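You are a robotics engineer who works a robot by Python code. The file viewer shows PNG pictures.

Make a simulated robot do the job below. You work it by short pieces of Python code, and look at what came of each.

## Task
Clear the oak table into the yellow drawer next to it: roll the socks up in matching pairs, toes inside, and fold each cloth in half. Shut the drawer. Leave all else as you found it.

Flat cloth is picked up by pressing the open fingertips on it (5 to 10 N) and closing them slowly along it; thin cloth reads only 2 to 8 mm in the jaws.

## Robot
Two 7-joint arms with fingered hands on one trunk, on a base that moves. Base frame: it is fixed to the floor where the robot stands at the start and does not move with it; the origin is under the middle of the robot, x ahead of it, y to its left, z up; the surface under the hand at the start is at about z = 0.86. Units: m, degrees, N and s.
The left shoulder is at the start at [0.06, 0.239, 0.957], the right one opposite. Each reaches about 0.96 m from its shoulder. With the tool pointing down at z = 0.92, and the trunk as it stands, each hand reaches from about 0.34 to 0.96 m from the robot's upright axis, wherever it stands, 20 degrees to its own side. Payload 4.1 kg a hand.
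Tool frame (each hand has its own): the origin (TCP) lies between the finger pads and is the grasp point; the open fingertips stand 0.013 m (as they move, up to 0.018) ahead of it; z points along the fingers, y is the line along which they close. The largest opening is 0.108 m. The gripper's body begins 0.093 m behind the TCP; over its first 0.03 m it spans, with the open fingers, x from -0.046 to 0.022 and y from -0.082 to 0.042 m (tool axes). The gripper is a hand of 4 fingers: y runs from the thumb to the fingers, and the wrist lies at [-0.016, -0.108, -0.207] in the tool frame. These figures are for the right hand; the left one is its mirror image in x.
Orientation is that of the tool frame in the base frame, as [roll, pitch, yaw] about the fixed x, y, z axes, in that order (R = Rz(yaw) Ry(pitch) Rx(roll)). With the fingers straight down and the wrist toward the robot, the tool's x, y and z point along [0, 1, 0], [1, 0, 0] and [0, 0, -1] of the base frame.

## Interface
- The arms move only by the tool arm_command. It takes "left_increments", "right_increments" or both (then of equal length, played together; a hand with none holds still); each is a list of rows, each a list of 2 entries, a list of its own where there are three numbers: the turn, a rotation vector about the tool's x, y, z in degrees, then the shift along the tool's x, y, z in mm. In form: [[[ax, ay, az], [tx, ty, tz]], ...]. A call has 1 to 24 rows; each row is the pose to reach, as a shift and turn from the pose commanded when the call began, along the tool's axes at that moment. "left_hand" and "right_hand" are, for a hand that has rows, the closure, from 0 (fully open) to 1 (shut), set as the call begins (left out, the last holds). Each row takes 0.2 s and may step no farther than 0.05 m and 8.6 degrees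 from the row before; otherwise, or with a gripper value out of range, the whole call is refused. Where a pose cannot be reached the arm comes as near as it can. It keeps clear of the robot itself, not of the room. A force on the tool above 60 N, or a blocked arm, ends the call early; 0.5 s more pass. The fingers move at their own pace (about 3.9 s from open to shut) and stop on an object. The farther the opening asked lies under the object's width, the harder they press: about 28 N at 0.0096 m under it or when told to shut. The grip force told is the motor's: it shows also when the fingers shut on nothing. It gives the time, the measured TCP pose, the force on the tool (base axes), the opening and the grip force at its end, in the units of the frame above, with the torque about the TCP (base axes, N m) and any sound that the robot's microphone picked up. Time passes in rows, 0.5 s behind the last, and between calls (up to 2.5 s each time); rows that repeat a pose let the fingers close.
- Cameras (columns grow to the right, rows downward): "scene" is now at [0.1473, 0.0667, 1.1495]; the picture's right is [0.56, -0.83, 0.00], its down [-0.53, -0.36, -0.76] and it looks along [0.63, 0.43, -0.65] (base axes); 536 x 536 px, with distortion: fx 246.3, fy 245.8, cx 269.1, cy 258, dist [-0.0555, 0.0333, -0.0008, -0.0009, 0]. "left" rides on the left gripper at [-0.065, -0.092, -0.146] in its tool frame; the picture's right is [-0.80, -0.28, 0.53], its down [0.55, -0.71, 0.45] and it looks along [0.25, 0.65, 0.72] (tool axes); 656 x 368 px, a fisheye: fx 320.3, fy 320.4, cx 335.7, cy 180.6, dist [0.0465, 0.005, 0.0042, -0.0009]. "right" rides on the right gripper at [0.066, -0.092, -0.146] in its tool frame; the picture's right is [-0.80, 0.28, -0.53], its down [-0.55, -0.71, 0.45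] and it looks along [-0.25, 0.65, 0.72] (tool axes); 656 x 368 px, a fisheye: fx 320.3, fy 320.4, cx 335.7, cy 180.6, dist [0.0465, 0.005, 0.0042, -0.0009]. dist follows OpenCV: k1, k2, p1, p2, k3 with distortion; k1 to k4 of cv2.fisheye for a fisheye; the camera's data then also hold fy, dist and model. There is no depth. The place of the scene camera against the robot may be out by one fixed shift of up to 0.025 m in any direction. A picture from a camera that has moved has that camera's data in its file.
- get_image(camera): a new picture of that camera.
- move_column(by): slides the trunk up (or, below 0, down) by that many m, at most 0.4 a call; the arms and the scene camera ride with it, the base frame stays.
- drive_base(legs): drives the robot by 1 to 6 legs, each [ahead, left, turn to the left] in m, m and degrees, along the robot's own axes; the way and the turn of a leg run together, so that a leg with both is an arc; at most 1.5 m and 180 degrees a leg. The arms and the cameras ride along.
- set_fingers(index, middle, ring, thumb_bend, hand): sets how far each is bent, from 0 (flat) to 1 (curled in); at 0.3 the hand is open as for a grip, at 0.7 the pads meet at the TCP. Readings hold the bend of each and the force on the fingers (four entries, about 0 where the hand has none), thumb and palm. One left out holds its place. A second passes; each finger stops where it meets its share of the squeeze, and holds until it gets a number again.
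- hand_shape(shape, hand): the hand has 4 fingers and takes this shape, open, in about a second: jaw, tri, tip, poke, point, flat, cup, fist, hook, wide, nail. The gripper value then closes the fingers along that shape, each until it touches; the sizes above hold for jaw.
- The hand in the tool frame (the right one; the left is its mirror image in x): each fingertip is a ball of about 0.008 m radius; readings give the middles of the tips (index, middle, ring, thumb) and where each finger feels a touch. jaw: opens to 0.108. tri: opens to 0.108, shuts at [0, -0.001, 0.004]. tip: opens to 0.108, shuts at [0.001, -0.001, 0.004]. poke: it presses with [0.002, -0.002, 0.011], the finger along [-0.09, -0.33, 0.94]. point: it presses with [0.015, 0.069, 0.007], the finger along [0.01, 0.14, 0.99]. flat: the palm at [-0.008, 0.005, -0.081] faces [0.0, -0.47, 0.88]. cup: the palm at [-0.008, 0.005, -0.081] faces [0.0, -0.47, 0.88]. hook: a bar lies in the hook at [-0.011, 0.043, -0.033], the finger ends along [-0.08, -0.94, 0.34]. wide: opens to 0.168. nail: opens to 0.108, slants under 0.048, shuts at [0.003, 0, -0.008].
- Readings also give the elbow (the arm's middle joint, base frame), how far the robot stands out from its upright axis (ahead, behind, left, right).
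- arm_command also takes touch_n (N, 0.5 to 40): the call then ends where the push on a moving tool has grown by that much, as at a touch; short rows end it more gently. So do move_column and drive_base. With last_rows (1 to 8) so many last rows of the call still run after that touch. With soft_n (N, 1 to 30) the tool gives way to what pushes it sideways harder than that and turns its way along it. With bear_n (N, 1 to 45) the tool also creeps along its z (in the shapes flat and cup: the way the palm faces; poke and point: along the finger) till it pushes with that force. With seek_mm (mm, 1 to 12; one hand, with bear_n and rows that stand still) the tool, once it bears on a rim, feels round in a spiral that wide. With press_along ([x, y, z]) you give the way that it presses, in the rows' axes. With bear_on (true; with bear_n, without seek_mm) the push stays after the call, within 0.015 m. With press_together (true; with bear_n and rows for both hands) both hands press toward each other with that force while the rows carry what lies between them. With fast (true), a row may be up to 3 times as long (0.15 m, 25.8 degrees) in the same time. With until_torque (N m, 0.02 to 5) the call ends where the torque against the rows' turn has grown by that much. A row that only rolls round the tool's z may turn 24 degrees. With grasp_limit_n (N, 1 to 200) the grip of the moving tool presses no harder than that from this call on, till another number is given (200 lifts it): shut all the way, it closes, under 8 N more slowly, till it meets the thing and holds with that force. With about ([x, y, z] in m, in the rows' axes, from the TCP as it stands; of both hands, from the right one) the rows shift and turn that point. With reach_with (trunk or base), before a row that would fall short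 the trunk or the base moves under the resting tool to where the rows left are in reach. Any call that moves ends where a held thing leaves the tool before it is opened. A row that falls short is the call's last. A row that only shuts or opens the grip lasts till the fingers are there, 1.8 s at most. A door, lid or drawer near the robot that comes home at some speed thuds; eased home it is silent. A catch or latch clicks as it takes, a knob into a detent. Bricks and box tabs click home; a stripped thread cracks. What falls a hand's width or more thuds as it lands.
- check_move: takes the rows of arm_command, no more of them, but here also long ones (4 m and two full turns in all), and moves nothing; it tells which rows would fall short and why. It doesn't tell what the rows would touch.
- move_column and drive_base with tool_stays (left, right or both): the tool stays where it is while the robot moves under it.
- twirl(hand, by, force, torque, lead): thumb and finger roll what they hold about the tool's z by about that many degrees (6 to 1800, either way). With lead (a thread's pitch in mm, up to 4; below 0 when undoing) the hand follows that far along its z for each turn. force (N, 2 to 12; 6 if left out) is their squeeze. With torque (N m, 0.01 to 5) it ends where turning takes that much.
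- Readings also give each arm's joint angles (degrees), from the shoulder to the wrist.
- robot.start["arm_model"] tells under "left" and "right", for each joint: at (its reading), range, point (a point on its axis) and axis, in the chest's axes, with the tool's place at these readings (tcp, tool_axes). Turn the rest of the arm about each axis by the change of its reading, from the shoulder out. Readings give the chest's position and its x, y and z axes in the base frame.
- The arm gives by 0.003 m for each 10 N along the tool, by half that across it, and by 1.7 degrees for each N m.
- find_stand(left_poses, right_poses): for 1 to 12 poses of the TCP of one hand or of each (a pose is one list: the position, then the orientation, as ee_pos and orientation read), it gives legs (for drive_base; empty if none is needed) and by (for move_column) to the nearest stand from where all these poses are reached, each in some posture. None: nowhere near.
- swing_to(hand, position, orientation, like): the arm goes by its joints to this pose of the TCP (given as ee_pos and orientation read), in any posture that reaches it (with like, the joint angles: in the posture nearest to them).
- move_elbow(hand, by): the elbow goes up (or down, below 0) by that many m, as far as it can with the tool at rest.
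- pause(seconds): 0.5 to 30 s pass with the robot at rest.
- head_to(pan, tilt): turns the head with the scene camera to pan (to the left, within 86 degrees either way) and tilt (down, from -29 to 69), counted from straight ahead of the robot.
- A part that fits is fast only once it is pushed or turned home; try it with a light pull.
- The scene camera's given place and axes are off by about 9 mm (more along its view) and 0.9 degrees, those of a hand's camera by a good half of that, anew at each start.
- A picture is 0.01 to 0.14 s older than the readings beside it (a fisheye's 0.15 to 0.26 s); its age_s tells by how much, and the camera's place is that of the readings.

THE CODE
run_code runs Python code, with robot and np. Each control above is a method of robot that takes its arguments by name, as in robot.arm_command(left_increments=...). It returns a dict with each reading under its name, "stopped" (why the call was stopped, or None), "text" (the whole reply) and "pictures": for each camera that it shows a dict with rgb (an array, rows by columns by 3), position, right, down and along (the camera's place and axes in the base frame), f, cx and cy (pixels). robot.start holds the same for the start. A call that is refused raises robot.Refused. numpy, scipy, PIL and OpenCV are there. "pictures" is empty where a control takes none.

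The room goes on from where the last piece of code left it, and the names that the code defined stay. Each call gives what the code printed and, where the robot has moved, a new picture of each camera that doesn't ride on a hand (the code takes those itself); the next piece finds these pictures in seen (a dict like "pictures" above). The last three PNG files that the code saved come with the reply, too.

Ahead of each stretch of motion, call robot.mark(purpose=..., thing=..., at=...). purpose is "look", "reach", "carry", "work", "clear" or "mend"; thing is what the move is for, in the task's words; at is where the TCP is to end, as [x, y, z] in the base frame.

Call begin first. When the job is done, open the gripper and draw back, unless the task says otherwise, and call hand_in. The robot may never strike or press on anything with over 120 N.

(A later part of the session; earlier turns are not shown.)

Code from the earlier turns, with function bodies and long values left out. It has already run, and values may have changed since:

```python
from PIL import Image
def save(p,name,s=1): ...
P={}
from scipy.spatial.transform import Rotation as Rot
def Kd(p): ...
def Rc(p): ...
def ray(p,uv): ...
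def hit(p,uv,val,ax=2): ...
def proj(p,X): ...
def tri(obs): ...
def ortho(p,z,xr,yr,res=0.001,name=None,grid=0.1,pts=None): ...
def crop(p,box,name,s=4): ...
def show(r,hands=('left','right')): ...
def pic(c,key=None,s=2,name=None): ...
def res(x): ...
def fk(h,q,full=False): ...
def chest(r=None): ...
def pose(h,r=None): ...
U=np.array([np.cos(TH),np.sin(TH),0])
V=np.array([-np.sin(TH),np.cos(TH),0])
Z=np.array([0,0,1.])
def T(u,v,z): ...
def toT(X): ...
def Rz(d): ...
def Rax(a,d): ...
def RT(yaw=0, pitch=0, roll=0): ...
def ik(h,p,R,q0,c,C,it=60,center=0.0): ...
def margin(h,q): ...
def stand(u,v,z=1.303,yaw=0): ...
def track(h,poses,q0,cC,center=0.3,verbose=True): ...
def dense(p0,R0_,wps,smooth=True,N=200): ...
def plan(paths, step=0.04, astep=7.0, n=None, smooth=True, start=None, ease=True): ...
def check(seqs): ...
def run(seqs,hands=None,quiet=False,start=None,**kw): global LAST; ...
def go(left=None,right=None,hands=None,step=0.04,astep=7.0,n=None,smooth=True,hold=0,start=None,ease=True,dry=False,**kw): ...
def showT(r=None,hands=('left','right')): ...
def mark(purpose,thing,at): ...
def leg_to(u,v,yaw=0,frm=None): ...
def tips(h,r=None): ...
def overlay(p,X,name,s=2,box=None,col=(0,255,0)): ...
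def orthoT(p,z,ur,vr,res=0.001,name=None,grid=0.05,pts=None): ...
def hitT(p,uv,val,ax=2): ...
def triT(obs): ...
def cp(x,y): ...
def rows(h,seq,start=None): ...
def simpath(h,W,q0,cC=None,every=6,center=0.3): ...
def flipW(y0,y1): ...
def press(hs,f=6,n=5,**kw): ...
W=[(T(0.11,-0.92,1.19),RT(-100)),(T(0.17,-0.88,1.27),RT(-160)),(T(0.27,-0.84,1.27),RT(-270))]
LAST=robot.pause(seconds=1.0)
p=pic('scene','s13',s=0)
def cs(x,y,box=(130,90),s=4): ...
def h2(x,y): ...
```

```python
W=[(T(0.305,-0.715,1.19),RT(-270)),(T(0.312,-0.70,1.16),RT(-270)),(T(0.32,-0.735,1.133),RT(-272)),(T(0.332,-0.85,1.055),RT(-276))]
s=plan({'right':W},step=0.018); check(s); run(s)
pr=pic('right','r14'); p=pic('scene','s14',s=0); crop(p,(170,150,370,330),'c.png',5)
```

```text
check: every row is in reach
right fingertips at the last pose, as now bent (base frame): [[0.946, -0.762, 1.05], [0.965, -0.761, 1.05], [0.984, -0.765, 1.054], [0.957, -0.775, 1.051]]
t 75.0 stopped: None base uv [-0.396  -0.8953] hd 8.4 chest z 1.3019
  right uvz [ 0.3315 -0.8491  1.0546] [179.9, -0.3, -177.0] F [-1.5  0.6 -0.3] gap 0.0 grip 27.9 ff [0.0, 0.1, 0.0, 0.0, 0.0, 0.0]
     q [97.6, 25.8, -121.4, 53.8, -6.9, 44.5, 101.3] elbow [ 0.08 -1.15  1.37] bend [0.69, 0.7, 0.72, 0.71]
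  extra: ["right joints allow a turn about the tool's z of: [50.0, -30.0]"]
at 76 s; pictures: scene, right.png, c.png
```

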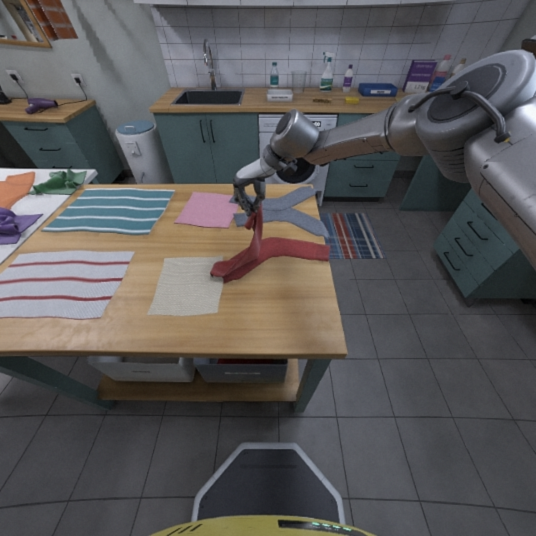

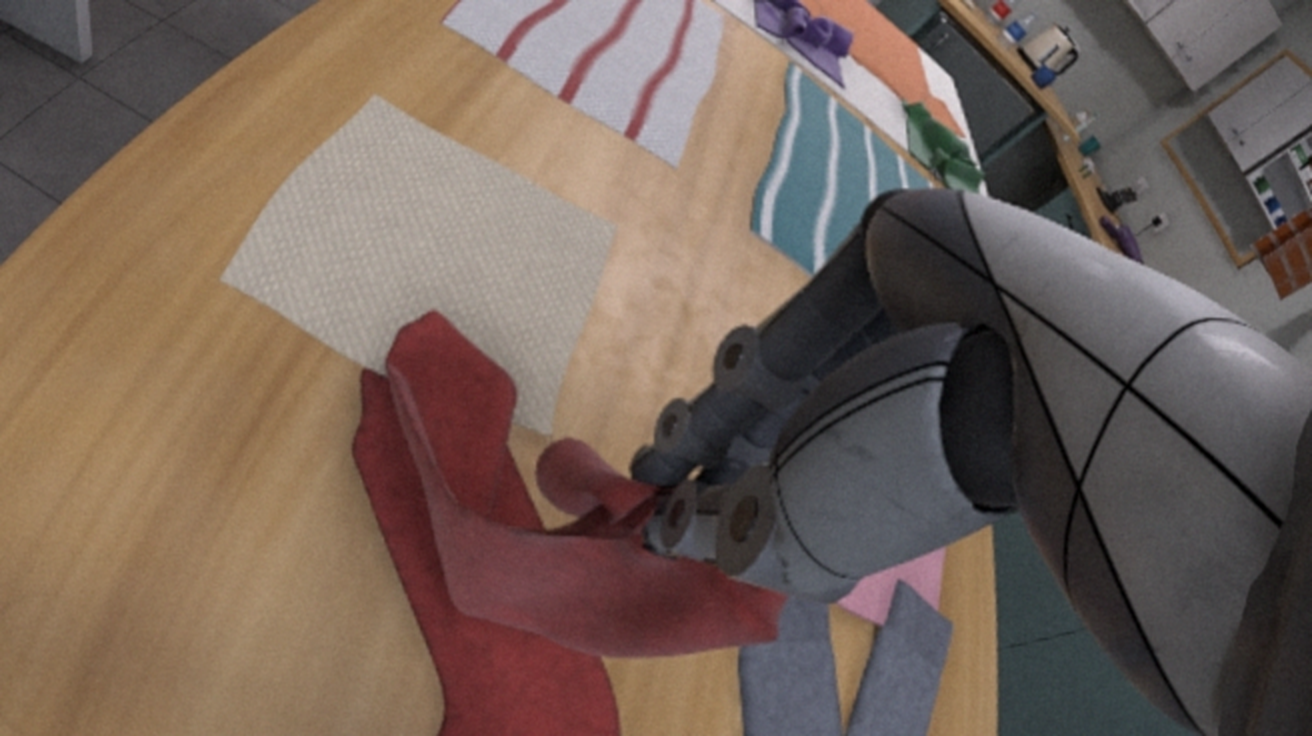

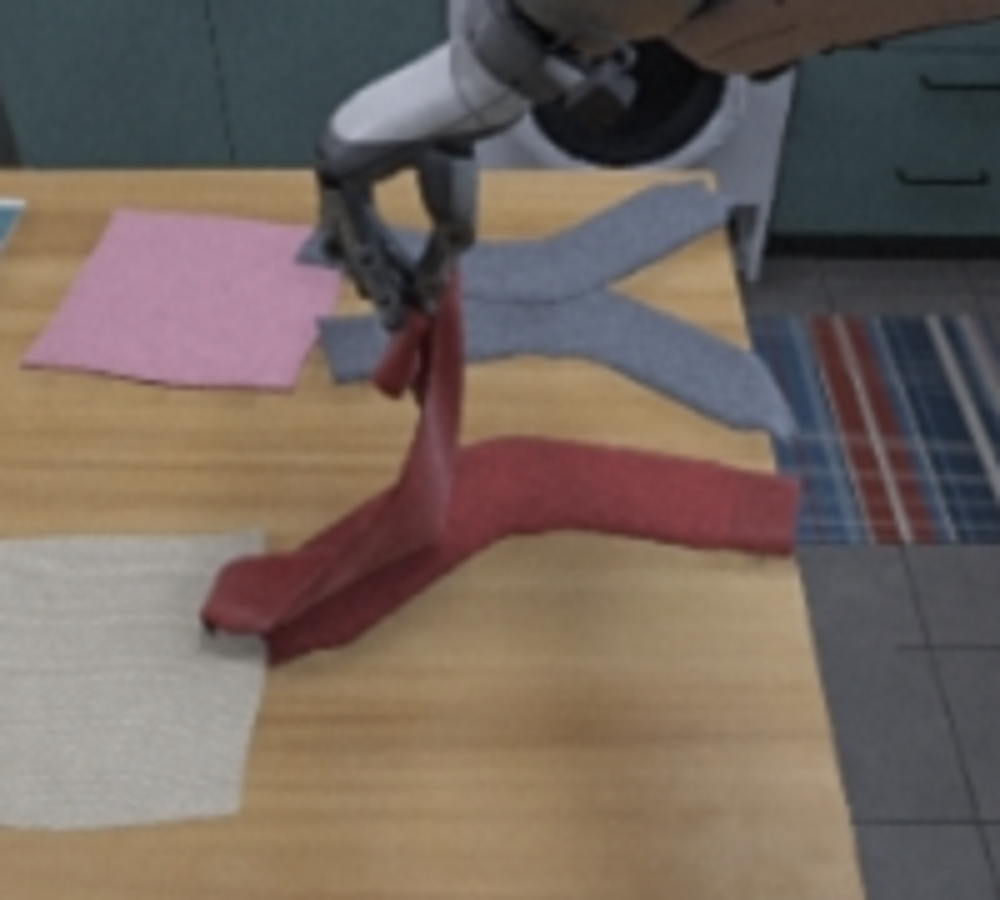

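```python
def enh(p,box,name,s=5,gamma=0.6):
    a=p['rgb'][box[1]:box[3],box[0]:box[2]].astype(float)/255
    a=np.clip((a**gamma-0.2)/0.65,0,1)
    im=Image.fromarray((a*255).astype(np.uint8)); im.resize((im.width*s,im.height*s),Image.BICUBIC).save(name)
def multi(c,n=4):
    ps=[robot.get_image(camera=c)['pictures'][c] for i in range(n)]
    p=dict(ps[-1]); p['rgb']=np.mean([q['rgb'] for q in ps],0).round().astype(np.uint8); return p
P['r14']=multi('right'); P['s14']=multi('scene')
enh(P['r14'],(160,140,410,368),'a.png',4); enh(P['s14'],(195,195,295,295),'b.png',9)
print(triT([(P['s14'],cs(205,618,(170,150),5)),(P['r14'],h2(410,330))]),triT([(P['s14'],cs(440,545,(170,150),5)),(P['r14'],h2(460,607))]),triT([(P['s14'],cs(395,490,(170,150),5)),(P['r14'],h2(440,500))]))
```

```text
(array([ 0.2361, -0.7245,  0.8793]), [0.0077, 0.0077]) (array([ 0.3235, -0.8601,  0.8562]), [0.0012, 0.0012]) (array([ 0.2835, -0.8399,  0.9492]), [0.002, 0.002])
at 76 s; pictures: a.png, b.png
```

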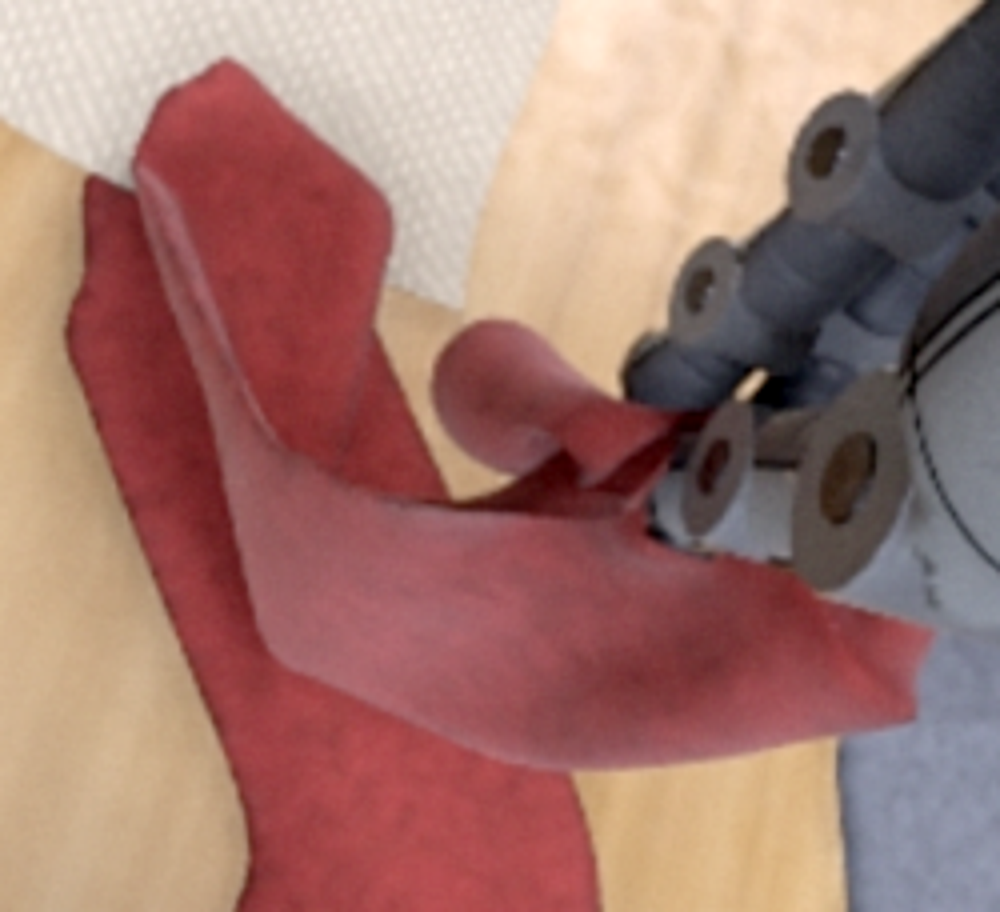

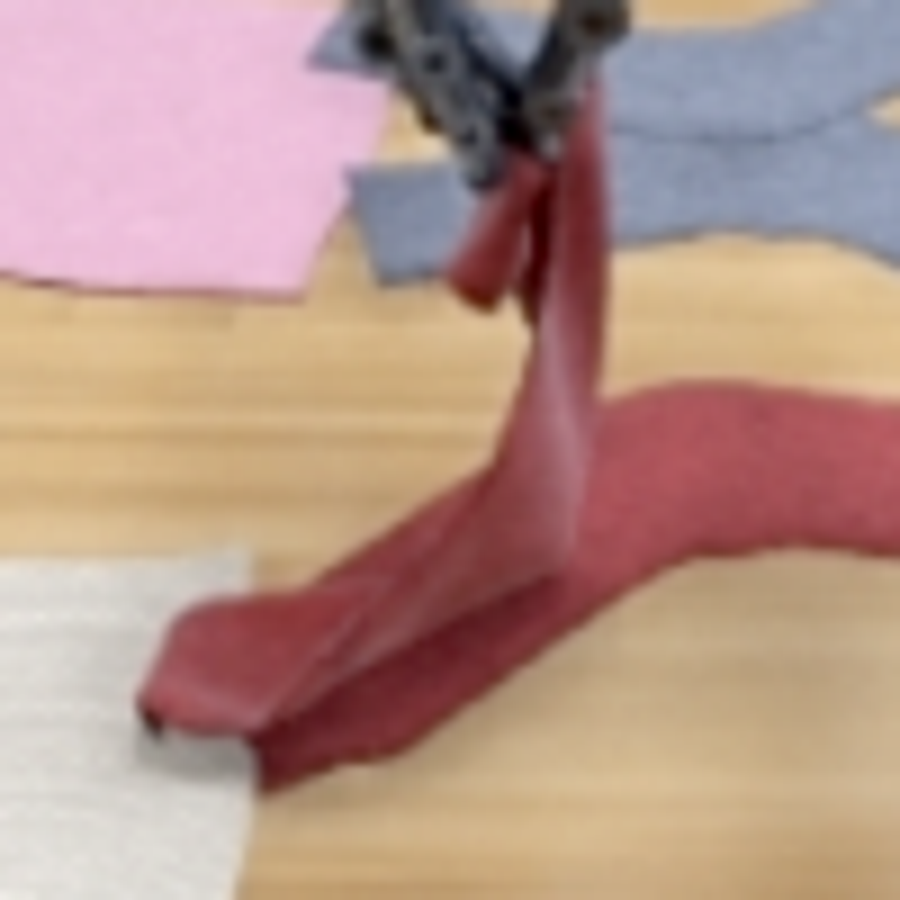

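```python
W=[(T(0.375,-0.925,1.02),RT(-285,5)),(T(0.37,-0.99,0.955),RT(-285,15))]
s=plan({'right':W},step=0.015); check(s); run(s)
P['r15']=multi('right'); P['s15']=multi('scene')
enh(P['r15'],(130,100,410,368),'a.png',3); enh(P['s15'],(195,195,345,295),'b.png',7)
```

```text
check: every row is in reach
right fingertips at the last pose, as now bent (base frame): [[1.007, -0.893, 0.951], [1.026, -0.894, 0.952], [1.044, -0.902, 0.954], [1.016, -0.907, 0.949]]
t 79.1 stopped: None base uv [-0.396  -0.8953] hd 8.4 chest z 1.3022
  right uvz [ 0.3701 -0.9904  0.9549] [164.7, 0.4, 173.6] F [-0.2  1.8 -0.7] gap 0.0 grip 27.7 ff [0.0, 0.0, 0.1, 0.0, 0.0, 0.1]
     q [75.8, 37.7, -107.9, 51.7, 1.1, 40.9, 78.1] elbow [ 0.05 -1.27  1.25] bend [0.69, 0.7, 0.72, 0.71]
  extra: ["right joints allow a turn about the tool's z of: [190.0, -20.0]"]
at 81 s; pictures: scene, a.png, b.png
```

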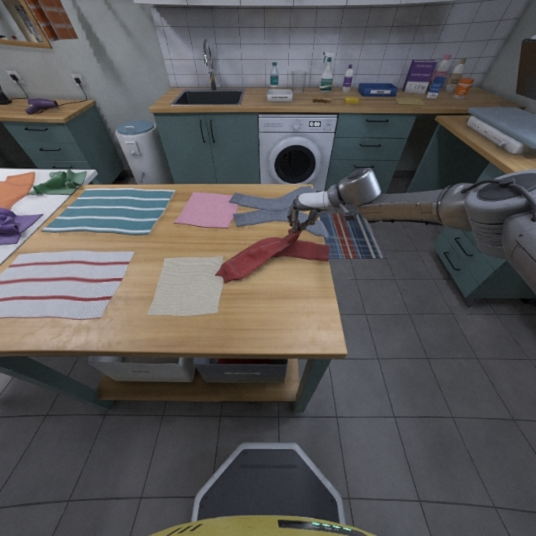

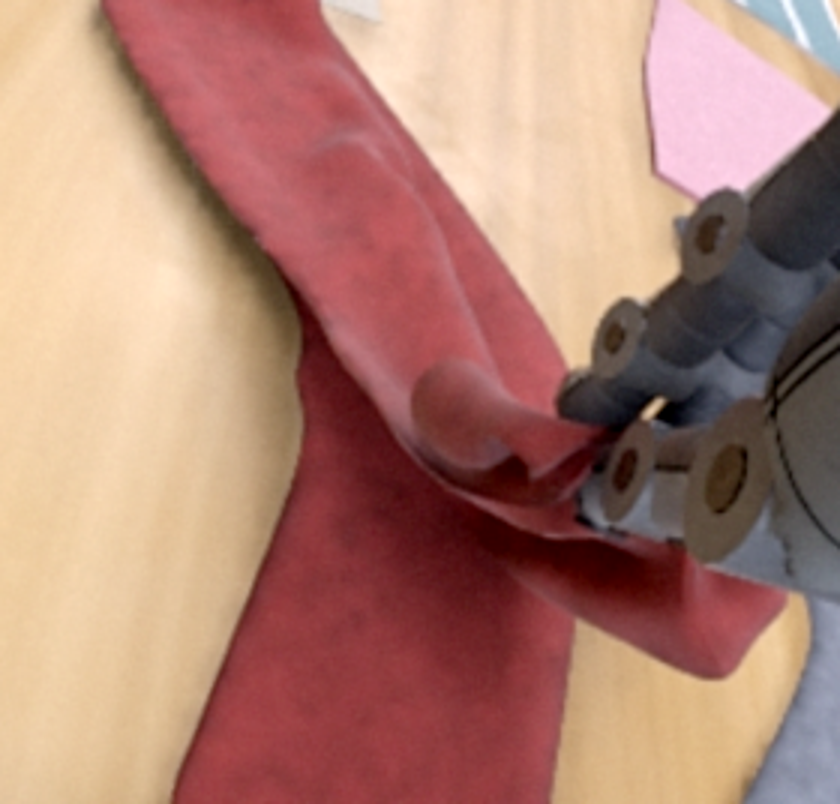

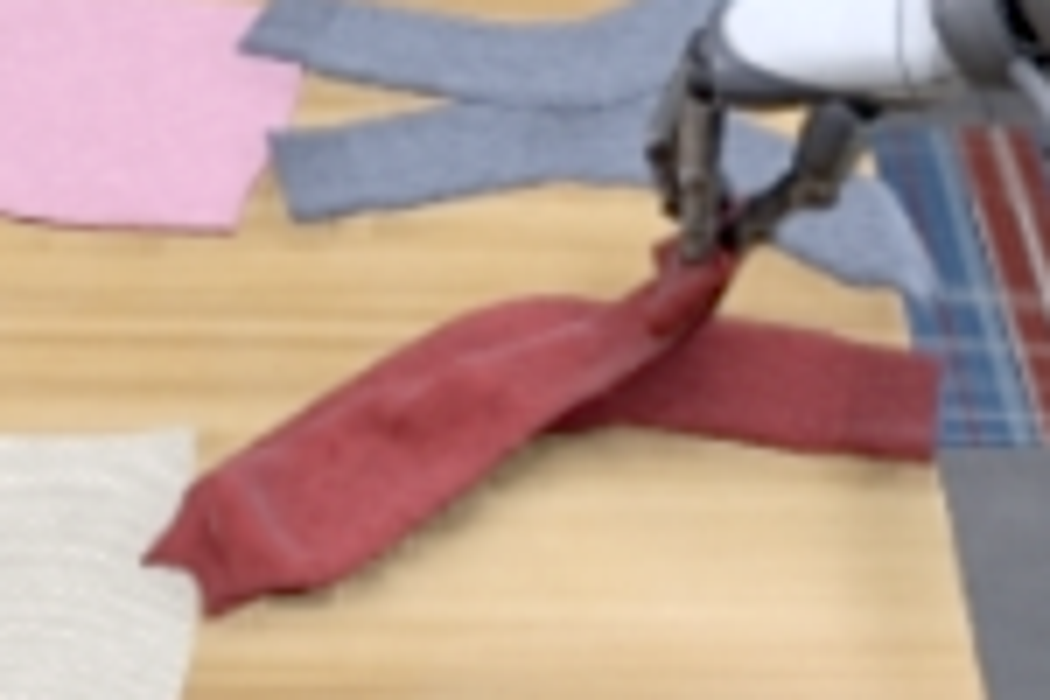

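```python
def swing_sim(h,tgt,q0,n=10):
    cC=chest(); q1,e=ik(h,*tgt,q0,*cC,it=150,center=0.3); print('q',np.round(q1),'err',round(e,4))
    qa=np.array(LAST[h+'_joint angles'])
    for t in np.linspace(0,1,n):
        pos,R_,pts,_=fk(h,qa+(q1-qa)*t,True); print(np.round(toT(cC[0]+cC[1]@pos),2),'wrist',np.round(toT(cC[0]+cC[1]@pts[5]),2),'elbow',np.round(toT(cC[0]+cC[1]@pts[3]),2))
    return q1
def eul(R): return Rot.from_matrix(R).as_euler('xyz',degrees=True).round(2).tolist()
tgtL=(T(0.10,-0.60,1.06),RT(-45,5))
qL=swing_sim('left',tgtL,[30,40,-40,110,40,-60,20])
```

```text
q [  9.  58.  -2. 138.  70. -76.   4.] err 0.0
[-0.27 -0.33  0.84] wrist [-0.5  -0.31  0.84] elbow [-0.57 -0.39  1.16]
[-0.15 -0.29  0.93] wrist [-0.37 -0.33  0.85] elbow [-0.54 -0.38  1.14]
[-0.09 -0.24  1.01] wrist [-0.26 -0.34  0.89] elbow [-0.5  -0.37  1.12]
[-0.06 -0.19  1.06] wrist [-0.18 -0.36  0.95] elbow [-0.47 -0.36  1.1 ]
[-0.04 -0.15  1.07] wrist [-0.11 -0.37  1.01] elbow [-0.43 -0.35  1.09]
[ 0.   -0.15  1.04] wrist [-0.06 -0.38  1.07] elbow [-0.39 -0.35  1.09]
[ 0.06 -0.21  1.  ] wrist [-0.02 -0.39  1.12] elbow [-0.35 -0.34  1.09]
[ 0.11 -0.32  0.99] wrist [ 0.01 -0.42  1.17] elbow [-0.32 -0.34  1.09]
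[ 0.13 -0.46  1.01] wrist [ 0.02 -0.45  1.22] elbow [-0.28 -0.34  1.1 ]
[ 0.1  -0.6   1.06] wrist [ 0.02 -0.5   1.26] elbow [-0.24 -0.34  1.11]
at 81 s; pictures: none, as the robot has not moved
```

```python
mark("reach","red socks, toes",tgtL[0])
try:
    LAST=robot.swing_to(hand='left',position=tgtL[0].round(4).tolist(),orientation=eul(tgtL[1]),like=np.round(qL,1).tolist()); showT()
    P['l16']=multi('left'); enh(P['l16'],(256,0,656,368),'a.png',3)
except robot.Refused as e: print('refused',e)
```

```text
t 84.0 stopped: stopped (left hand): the force on the tool passed its limit at 91 N (the readings are from after the stop); the commanded pose is now the measured one base uv [-0.3965 -0.8954] hd 8.6 chest z 1.3014
  left uvz [-0.0335 -0.3635  0.8583] [-113.3, -15.9, 6.4] F [-19.1   3.9   2.5] gap 0.0439 grip 0.1 ff [0.0, 0.0, 20.5, 0.0, 0.0, 0.0]
     q [-14.9, 51.4, -23.8, 125.4, 4.0, -90.6, -49.7] elbow [-0.38 -0.37  1.06] bend [0.54, 0.54, 0.57, 0.53]
  right uvz [ 0.3711 -0.9899  0.9532] [164.8, 0.2, 173.7] F [-0.8  1.  -0.7] gap 0.0 grip 28.1 ff [0.0, 0.0, 0.0, 0.1, 0.0, 0.0]
     q [75.8, 37.5, -108.0, 51.3, 1.1, 41.2, 78.2] elbow [ 0.05 -1.26  1.25] bend [0.69, 0.7, 0.72, 0.71]
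  extra: ['left_touch: [-, -, [0.0321, 0.0507, -0.0407], -]', 'stops so far: 1, the hardest at 91 N', 'stopped (left hand): the force on the tool passed its limit at 91 N (the readings are from after the stop); the commanded pose is now the measured one']
at 84 s; hardest force stop 91 N; pictures: scene, a.png
```

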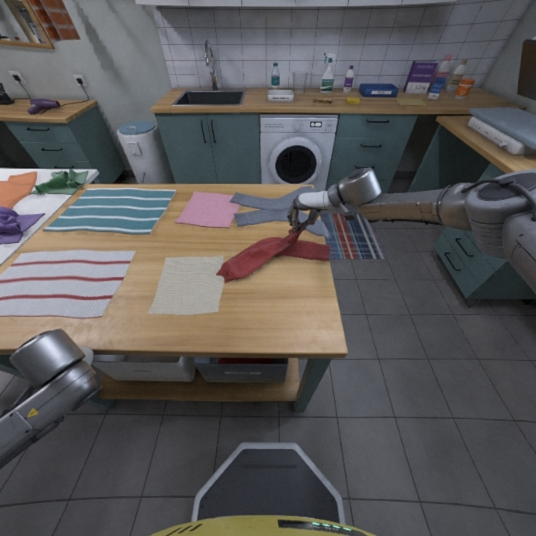

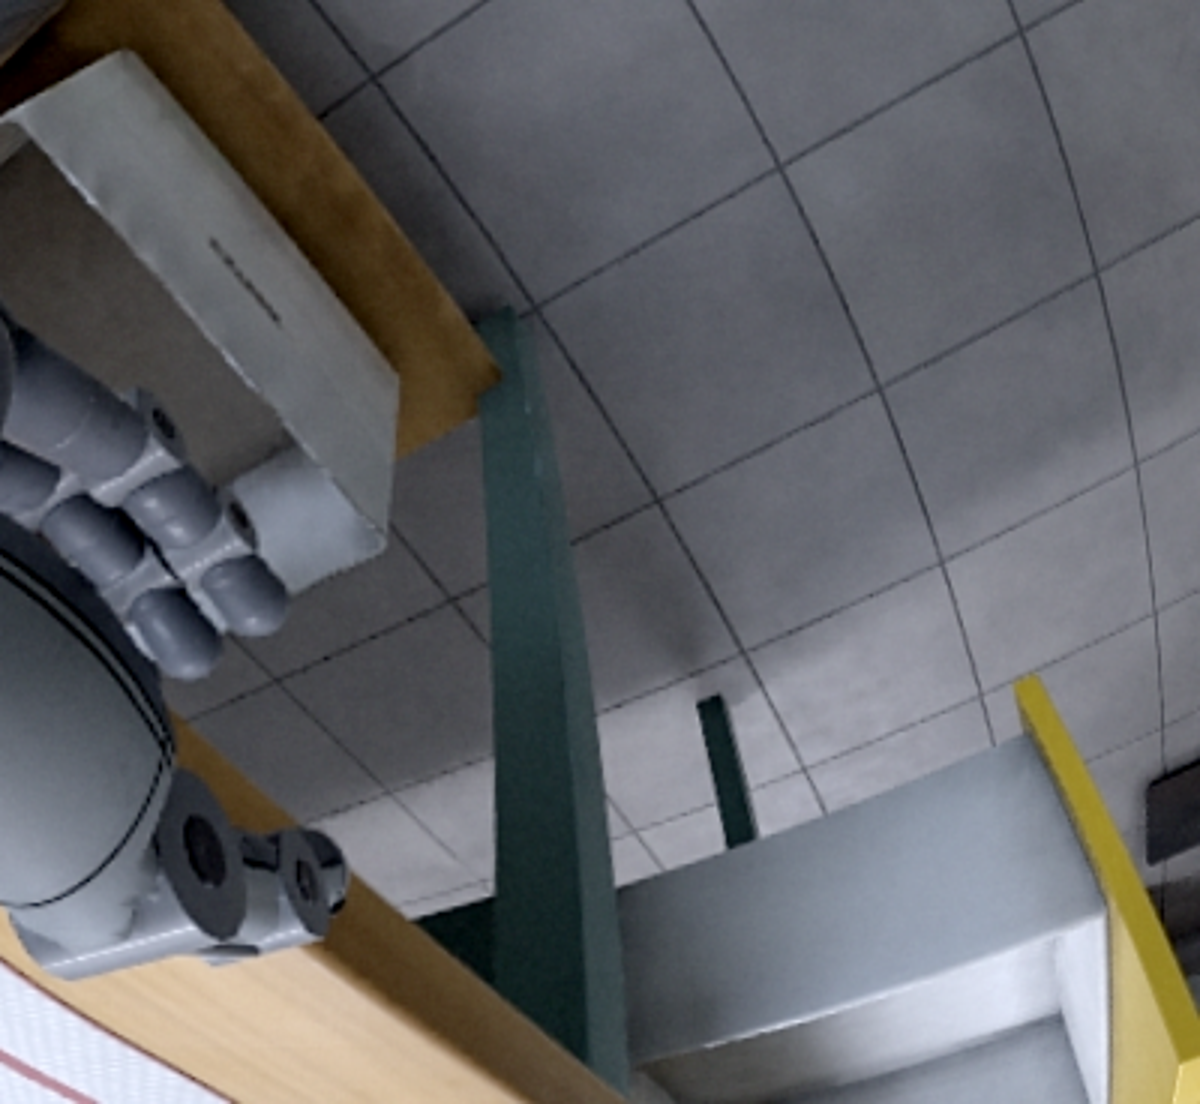

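```python
p0,Ra=pose('left')
mark("mend","left hand at the table edge",p0-0.05*U+0.15*Z)
W=[(p0-0.04*U+0.005*Z,Ra),(p0-0.05*U+0.15*Z,Ra)]
s=plan({'left':W},step=0.03); t=check(s)
if 'every row' in t:
    run(s)
    W=[(T(0.10,-0.60,1.06),RT(-45,5))]
    s=plan({'left':W}); t=check(s)
    _=track('left',s['left'][::3],LAST['left_joint angles'],chest())
```

```text
check: every row is in reach
left fingertips at the last pose, as now bent (base frame): [[0.474, -0.359, 0.979], [0.491, -0.356, 0.984], [0.506, -0.358, 0.99], [0.464, -0.338, 1.034]]
t 88.2 stopped: None base uv [-0.3967 -0.8949] hd 8.9 chest z 1.3012
  left uvz [-0.0815 -0.3635  1.0082] [-113.1, -17.0, 8.1] F [ 1.4 -0.8  0. ] gap 0.0444 grip 0.1 ff [0.1, 0.0, 0.0, 0.0, 0.0, 0.0]
     q [3.3, -0.7, 24.9, 142.7, -24.4, -114.7, -126.8] elbow [-0.27 -0.65  0.92] bend [0.54, 0.54, 0.54, 0.53]
  extra: ["left joints allow a turn about the tool's z of: [40.0, 0.0]", 'stops so far: 1, the hardest at 91 N']
check: left hand would fall short: row 2, 3, 4, 5, 6, 7, 8, 9, 10, 11, 12 (row 2: the arm would meet the robot's body; short by 0.02 m and 5.0 degrees; another posture of the arm reaches the last pose; with reach_with the robot looks for a place from which the rows are in reach)
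left fingertips at the last pose, as now bent (base frame): [[0.707, -0.58, 1.057], [0.718, -0.566, 1.057], [0.729, -0.553, 1.061], [0.666, -0.537, 1.053]]
[-0.069 -0.379  1.012] [  38.  -20.   62.  139.  -42. -102. -162.] err 0.0000 m 3 elbow [-0.1  -0.79  1.01]
[-0.025 -0.437  1.024] [  65.  -19.   82.  133.  -55. -105. -162.] err 0.0000 m 4 elbow [-0.01 -0.82  1.13]
[ 0.026 -0.504  1.039] [  93.  -13.  109.  126.  -65. -100. -156.] err 0.0000 m 10 elbow [ 0.05 -0.83  1.28]
[ 0.074 -0.566  1.053] [ 107.   -5.  125.  120.  -67.  -99. -145.] err 0.0000 m 16 elbow [ 0.05 -0.81  1.38]
at 88 s; pictures: scene
```

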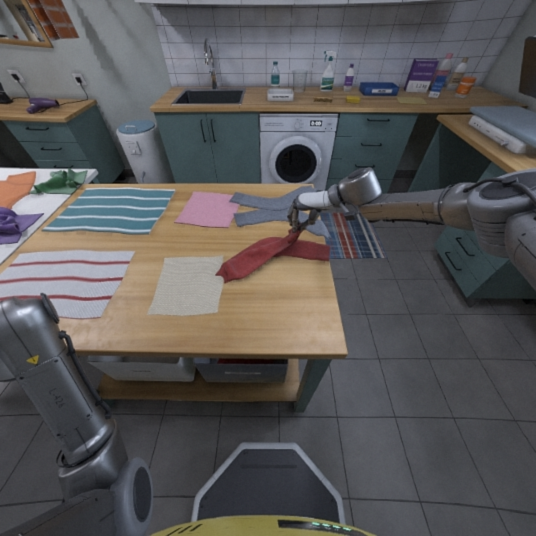

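```python
def jpath(h,qs,n=12):
    cC=chest(); out=[]; qa=np.array(LAST[h+'_joint angles'],float)
    for q1 in qs:
        q1=np.array(q1,float)
        for t in np.linspace(0,1,n+1)[1:]:
            pos,R_=fk(h,qa+(q1-qa)*t); out.append((cC[0]+cC[1]@pos,cC[1]@Rot.from_matrix(R_).as_matrix()))
        qa=q1
    return out
tgtL=(T(0.12,-0.58,1.04),RT(-40,10))
qL,e=ik('left',*tgtL,[25,30,-15,120,30,-70,10],*chest(),it=100); print(np.round(qL),e)
W=jpath('left',[qL],10)
cC=chest(); qa=np.array(LAST['left_joint angles'])
for t,(p_,R_) in zip(np.linspace(0,1,11)[1:],W):
    pts=fk('left',qa+(qL-qa)*t,True)[2]
    print(np.round(toT(p_),2),'z',np.round([R_[:,2]@U,R_[:,2]@V,R_[2,2]],2),'y',np.round([R_[:,1]@U,R_[:,1]@V,R_[2,1]],2),'wrist',np.round(toT(cC[0]+cC[1]@pts[5]),2),'el',np.round(toT(cC[0]+cC[1]@pts[3]),2))
s=plan({'left':W}); print(len(s['left'])); t=check(s)
```

```text
[  5.  50.   3. 134.  65. -76.  -1.] 6.819526861022171e-07
[-0.04 -0.36  1.02] z [ 0.2   0.91 -0.37] y [ 0.42 -0.42 -0.81] wrist [-0.11 -0.5   1.19] el [-0.27 -0.62  0.92]
[ 0.01 -0.36  1.03] z [ 0.27  0.88 -0.39] y [ 0.54 -0.47 -0.7 ] wrist [-0.09 -0.49  1.2 ] el [-0.27 -0.59  0.93]
[ 0.05 -0.38  1.04] z [ 0.34  0.83 -0.44] y [ 0.62 -0.55 -0.57] wrist [-0.08 -0.49  1.21] el [-0.27 -0.56  0.94]
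[ 0.08 -0.4   1.05] z [ 0.4   0.76 -0.51] y [ 0.65 -0.63 -0.42] wrist [-0.06 -0.48  1.21] el [-0.26 -0.53  0.95]
[ 0.11 -0.42  1.05] z [ 0.45  0.66 -0.6 ] y [ 0.66 -0.7  -0.27] wrist [-0.04 -0.48  1.22] el [-0.26 -0.5   0.96]
[ 0.13 -0.45  1.05] z [ 0.47  0.54 -0.7 ] y [ 0.65 -0.74 -0.13] wrist [-0.03 -0.48  1.22] el [-0.26 -0.47  0.98]
[ 0.14 -0.49  1.05] z [ 0.45  0.39 -0.8 ] y [ 0.65 -0.76 -0.01] wrist [-0.01 -0.48  1.23] el [-0.26 -0.44  0.99]
[ 0.14 -0.52  1.05] z [ 0.38  0.23 -0.89] y [ 0.66 -0.74  0.09] wrist [ 0.   -0.48  1.23] el [-0.26 -0.41  1.01]
[ 0.13 -0.55  1.04] z [ 0.28  0.06 -0.96] y [ 0.7  -0.7   0.16] wrist [ 0.01 -0.48  1.23] el [-0.26 -0.39  1.04]
[ 0.12 -0.58  1.04] z [ 0.13 -0.11 -0.98] y [ 0.75 -0.63  0.17] wrist [ 0.02 -0.48  1.23] el [-0.26 -0.37  1.06]
16
check: every row is in reach
left fingertips at the last pose, as now bent (base frame): [[0.726, -0.555, 1.04], [0.735, -0.54, 1.04], [0.745, -0.526, 1.044], [0.681, -0.517, 1.031]]
at 88 s; pictures: scene
```

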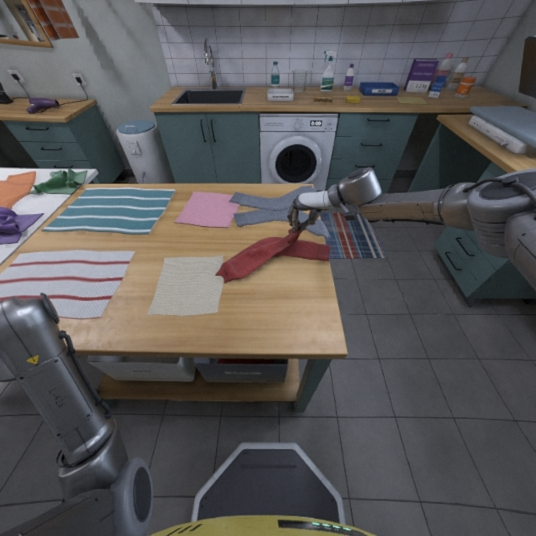

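```python
mark("reach","red socks, toes",tgtL[0])
run(s)
P['l16']=multi('left'); enh(P['l16'],(256,0,656,368),'a.png',3)
```

```text
t 92.7 stopped: None base uv [-0.3967 -0.8949] hd 8.9 chest z 1.3012
  left uvz [ 0.1186 -0.5801  1.0381] [170.3, -0.2, 58.7] F [0.3 0.5 0.5] gap 0.0444 grip 0.0 ff [0.0, 0.1, 0.0, 0.0, 0.1, 0.1]
     q [16.7, 14.2, 22.8, 134.7, 51.3, -113.4, -20.3] elbow [-0.18 -0.56  0.96] bend [0.54, 0.54, 0.54, 0.53]
  extra: ["left joints allow a turn about the tool's z of: [210.0, -100.0]", 'stops so far: 1, the hardest at 91 N']
at 93 s; pictures: scene, a.png
```

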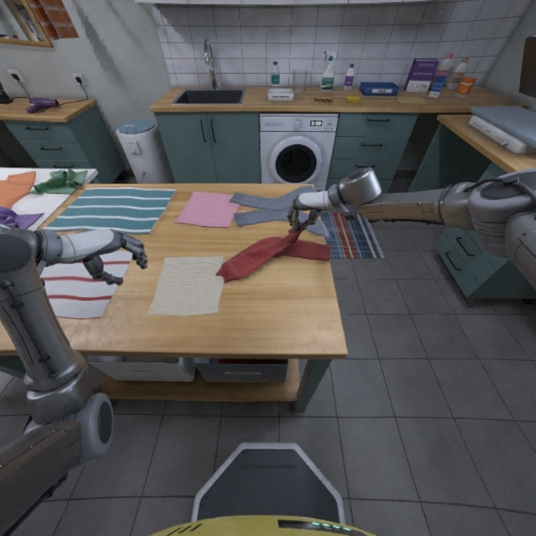

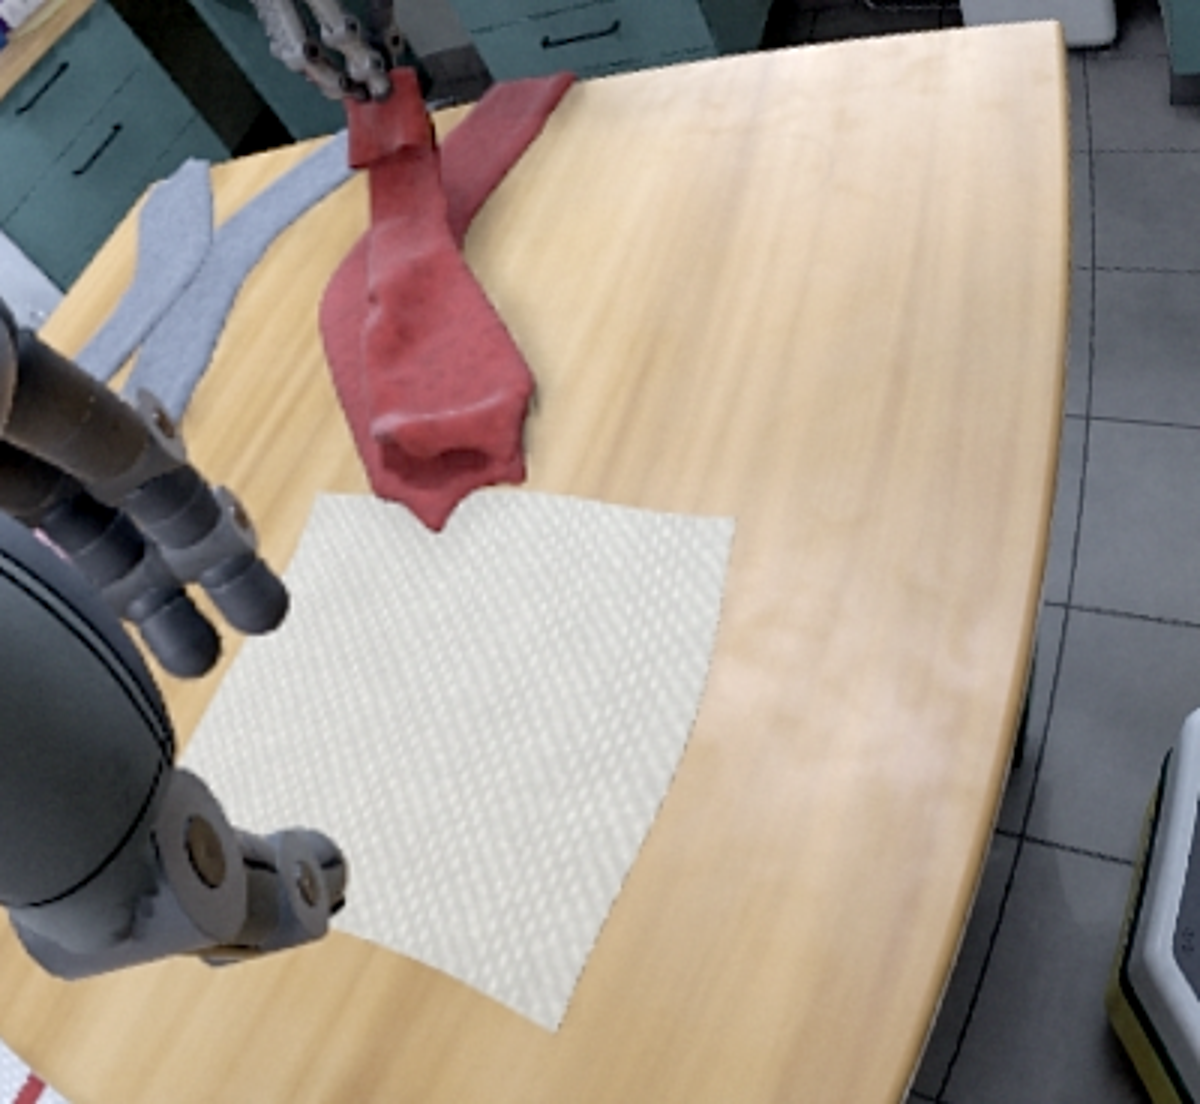

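```python
mark("carry","red sock",T(0.345,-1.015,0.888))
W=[(T(0.355,-1.0,0.92),RT(-283,25)),(T(0.345,-1.015,0.888),RT(-282,30))]
s=plan({'right':W},step=0.015); t=check(s)
if 'every row' in t:
    run(s)
    mark("clear","red sock",T(0.33,-1.12,1.0))
    go(right=[pose('right')],n=1,hands={'right':0.5})
    P['l17']=multi('left'); enh(P['l17'],(330,0,500,190),'a.png',5); P['s17']=multi('scene'); enh(P['s17'],(195,195,345,295),'b.png',7)
```

```text
check: every row is in reach
right fingertips at the last pose, as now bent (base frame): [[0.986, -0.92, 0.886], [1.005, -0.92, 0.886], [1.024, -0.927, 0.887], [0.995, -0.932, 0.88]]
t 95.1 stopped: None base uv [-0.3967 -0.8949] hd 8.9 chest z 1.3012
  right uvz [ 0.3456 -1.0138  0.8875] [150.1, 0.3, 177.0] F [-0.8  1.1 -0.8] gap 0.0 grip 28.1 ff [0.0, 0.0, 0.0, 0.0, 0.0, 0.1]
     q [60.8, 35.3, -96.5, 42.7, 8.1, 53.0, 58.9] elbow [ 0.02 -1.28  1.16] bend [0.68, 0.7, 0.72, 0.71]
  extra: ["right joints allow a turn about the tool's z of: [210.0, -10.0]", 'stops so far: 1, the hardest at 91 N']
t 96.6 stopped: None base uv [-0.3967 -0.8949] hd 8.9 chest z 1.3013
  right uvz [ 0.3456 -1.0133  0.8902] [150.1, 0.3, 176.9] F [-1.2  2.6  3.7] gap 0.0531 grip 0.2 ff [0.0, 0.0, 0.1, 0.0, 0.1, 0.0]
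     q [61.0, 35.5, -96.5, 42.9, 8.1, 52.9, 59.1] elbow [ 0.02 -1.28  1.16] bend [0.5, 0.5, 0.5, 0.51]
  extra: ['left_mean force: [0.13, 0.69, 0.42]', 'right_mean force: [-1.15, 1.82, 1.23]', "right joints allow a turn about the tool's z of: [210.0, -10.0]", 'stops so far: 1, the hardest at 91 N']
at 101 s; pictures: scene, a.png, b.png
```

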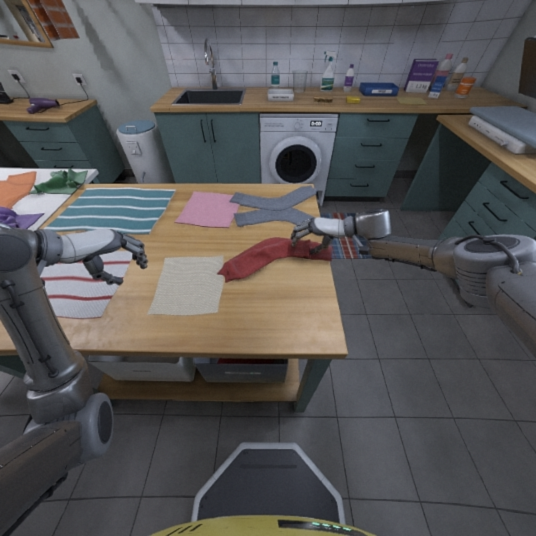

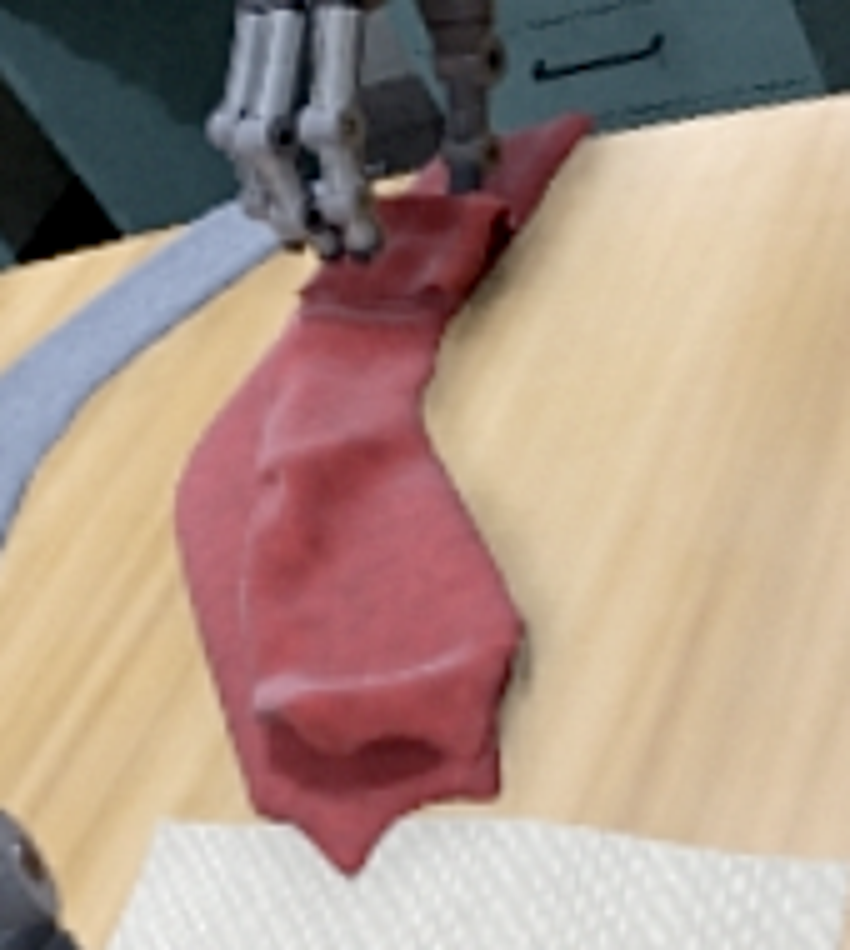

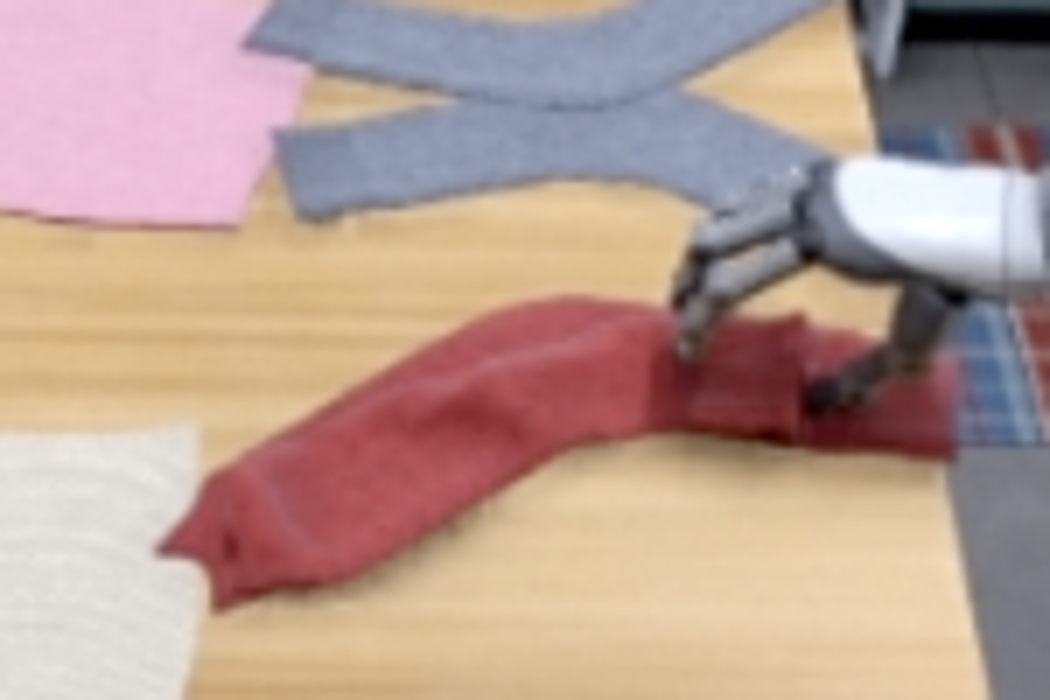

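```python
W=[(T(0.345,-1.02,0.93),RT(-282,28)),(T(0.30,-1.12,0.98),RT(-280,18)),(T(0.26,-1.21,0.98),RT(-280,10))]
s=plan({'right':W},step=0.03); t=check(s)
if 'every row' in t: run(s)
mark("reach","red socks, toes",T(0.27,-0.79,0.877))
LAST=robot.move_elbow(hand='left',by=0.25); showT()
P['l18']=multi('left'); P['s18']=multi('scene'); P['r18']=multi('right')
o=[orthoT(P[k],0.865,(0.16,0.46),(-0.95,-0.68),0.0006,grid=0.02) for k in ('s18','l18','r18')]
Image.fromarray((255*(np.hstack(o)/255.)**0.7).astype(np.uint8)).save('o.png'); save(P['r18'],'right.png',2)
```

```text
check: every row is in reach
right fingertips at the last pose, as now bent (base frame): [[0.935, -1.099, 0.979], [0.954, -1.099, 0.98], [0.971, -1.1, 0.983], [0.946, -1.168, 0.968]]
t 103.8 stopped: None base uv [-0.3967 -0.8949] hd 8.9 chest z 1.3014
  right uvz [ 0.2603 -1.2116  0.9776] [169.8, -0.1, 178.9] F [-0.6  2.1 -1.1] gap 0.0544 grip 0.0 ff [0.1, 0.0, 0.1, 0.0, 0.0, 0.1]
     q [73.3, 66.7, -107.8, 71.1, -9.4, 50.7, 71.3] elbow [-0.05 -1.42  1.31] bend [0.5, 0.5, 0.5, 0.5]
  extra: ["right joints allow a turn about the tool's z of: [240.0, -360.0]", 'stops so far: 1, the hardest at 91 N']
t 105.9 stopped: None base uv [-0.3967 -0.8949] hd 8.9 chest z 1.3014
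  left uvz [ 0.119  -0.5804  1.0383] [170.4, 0.1, 58.7] F [0.3 0.6 1. ] gap 0.0444 grip 0.0 ff [0.0, 0.0, 0.0, 0.1, 0.0, 0.0]
     q [6.2, 76.9, -15.9, 135.0, 65.0, -46.2, 12.3] elbow [-0.27 -0.29  1.21] bend [0.54, 0.54, 0.54, 0.53]
  right uvz [ 0.2601 -1.211   0.9778] [169.8, -0.1, 178.9] F [-0.3  2.1 -0.3] gap 0.0544 grip 0.0 ff [0.0, 0.0, 0.0, 0.1, 0.0, 0.0]
     q [73.3, 66.6, -107.8, 71.0, -9.4, 50.7, 71.3] elbow [-0.05 -1.42  1.31] bend [0.5, 0.5, 0.5, 0.5]
  extra: ['stops so far: 1, the hardest at 91 N']
at 106 s; pictures: scene, o.png, right.png
```

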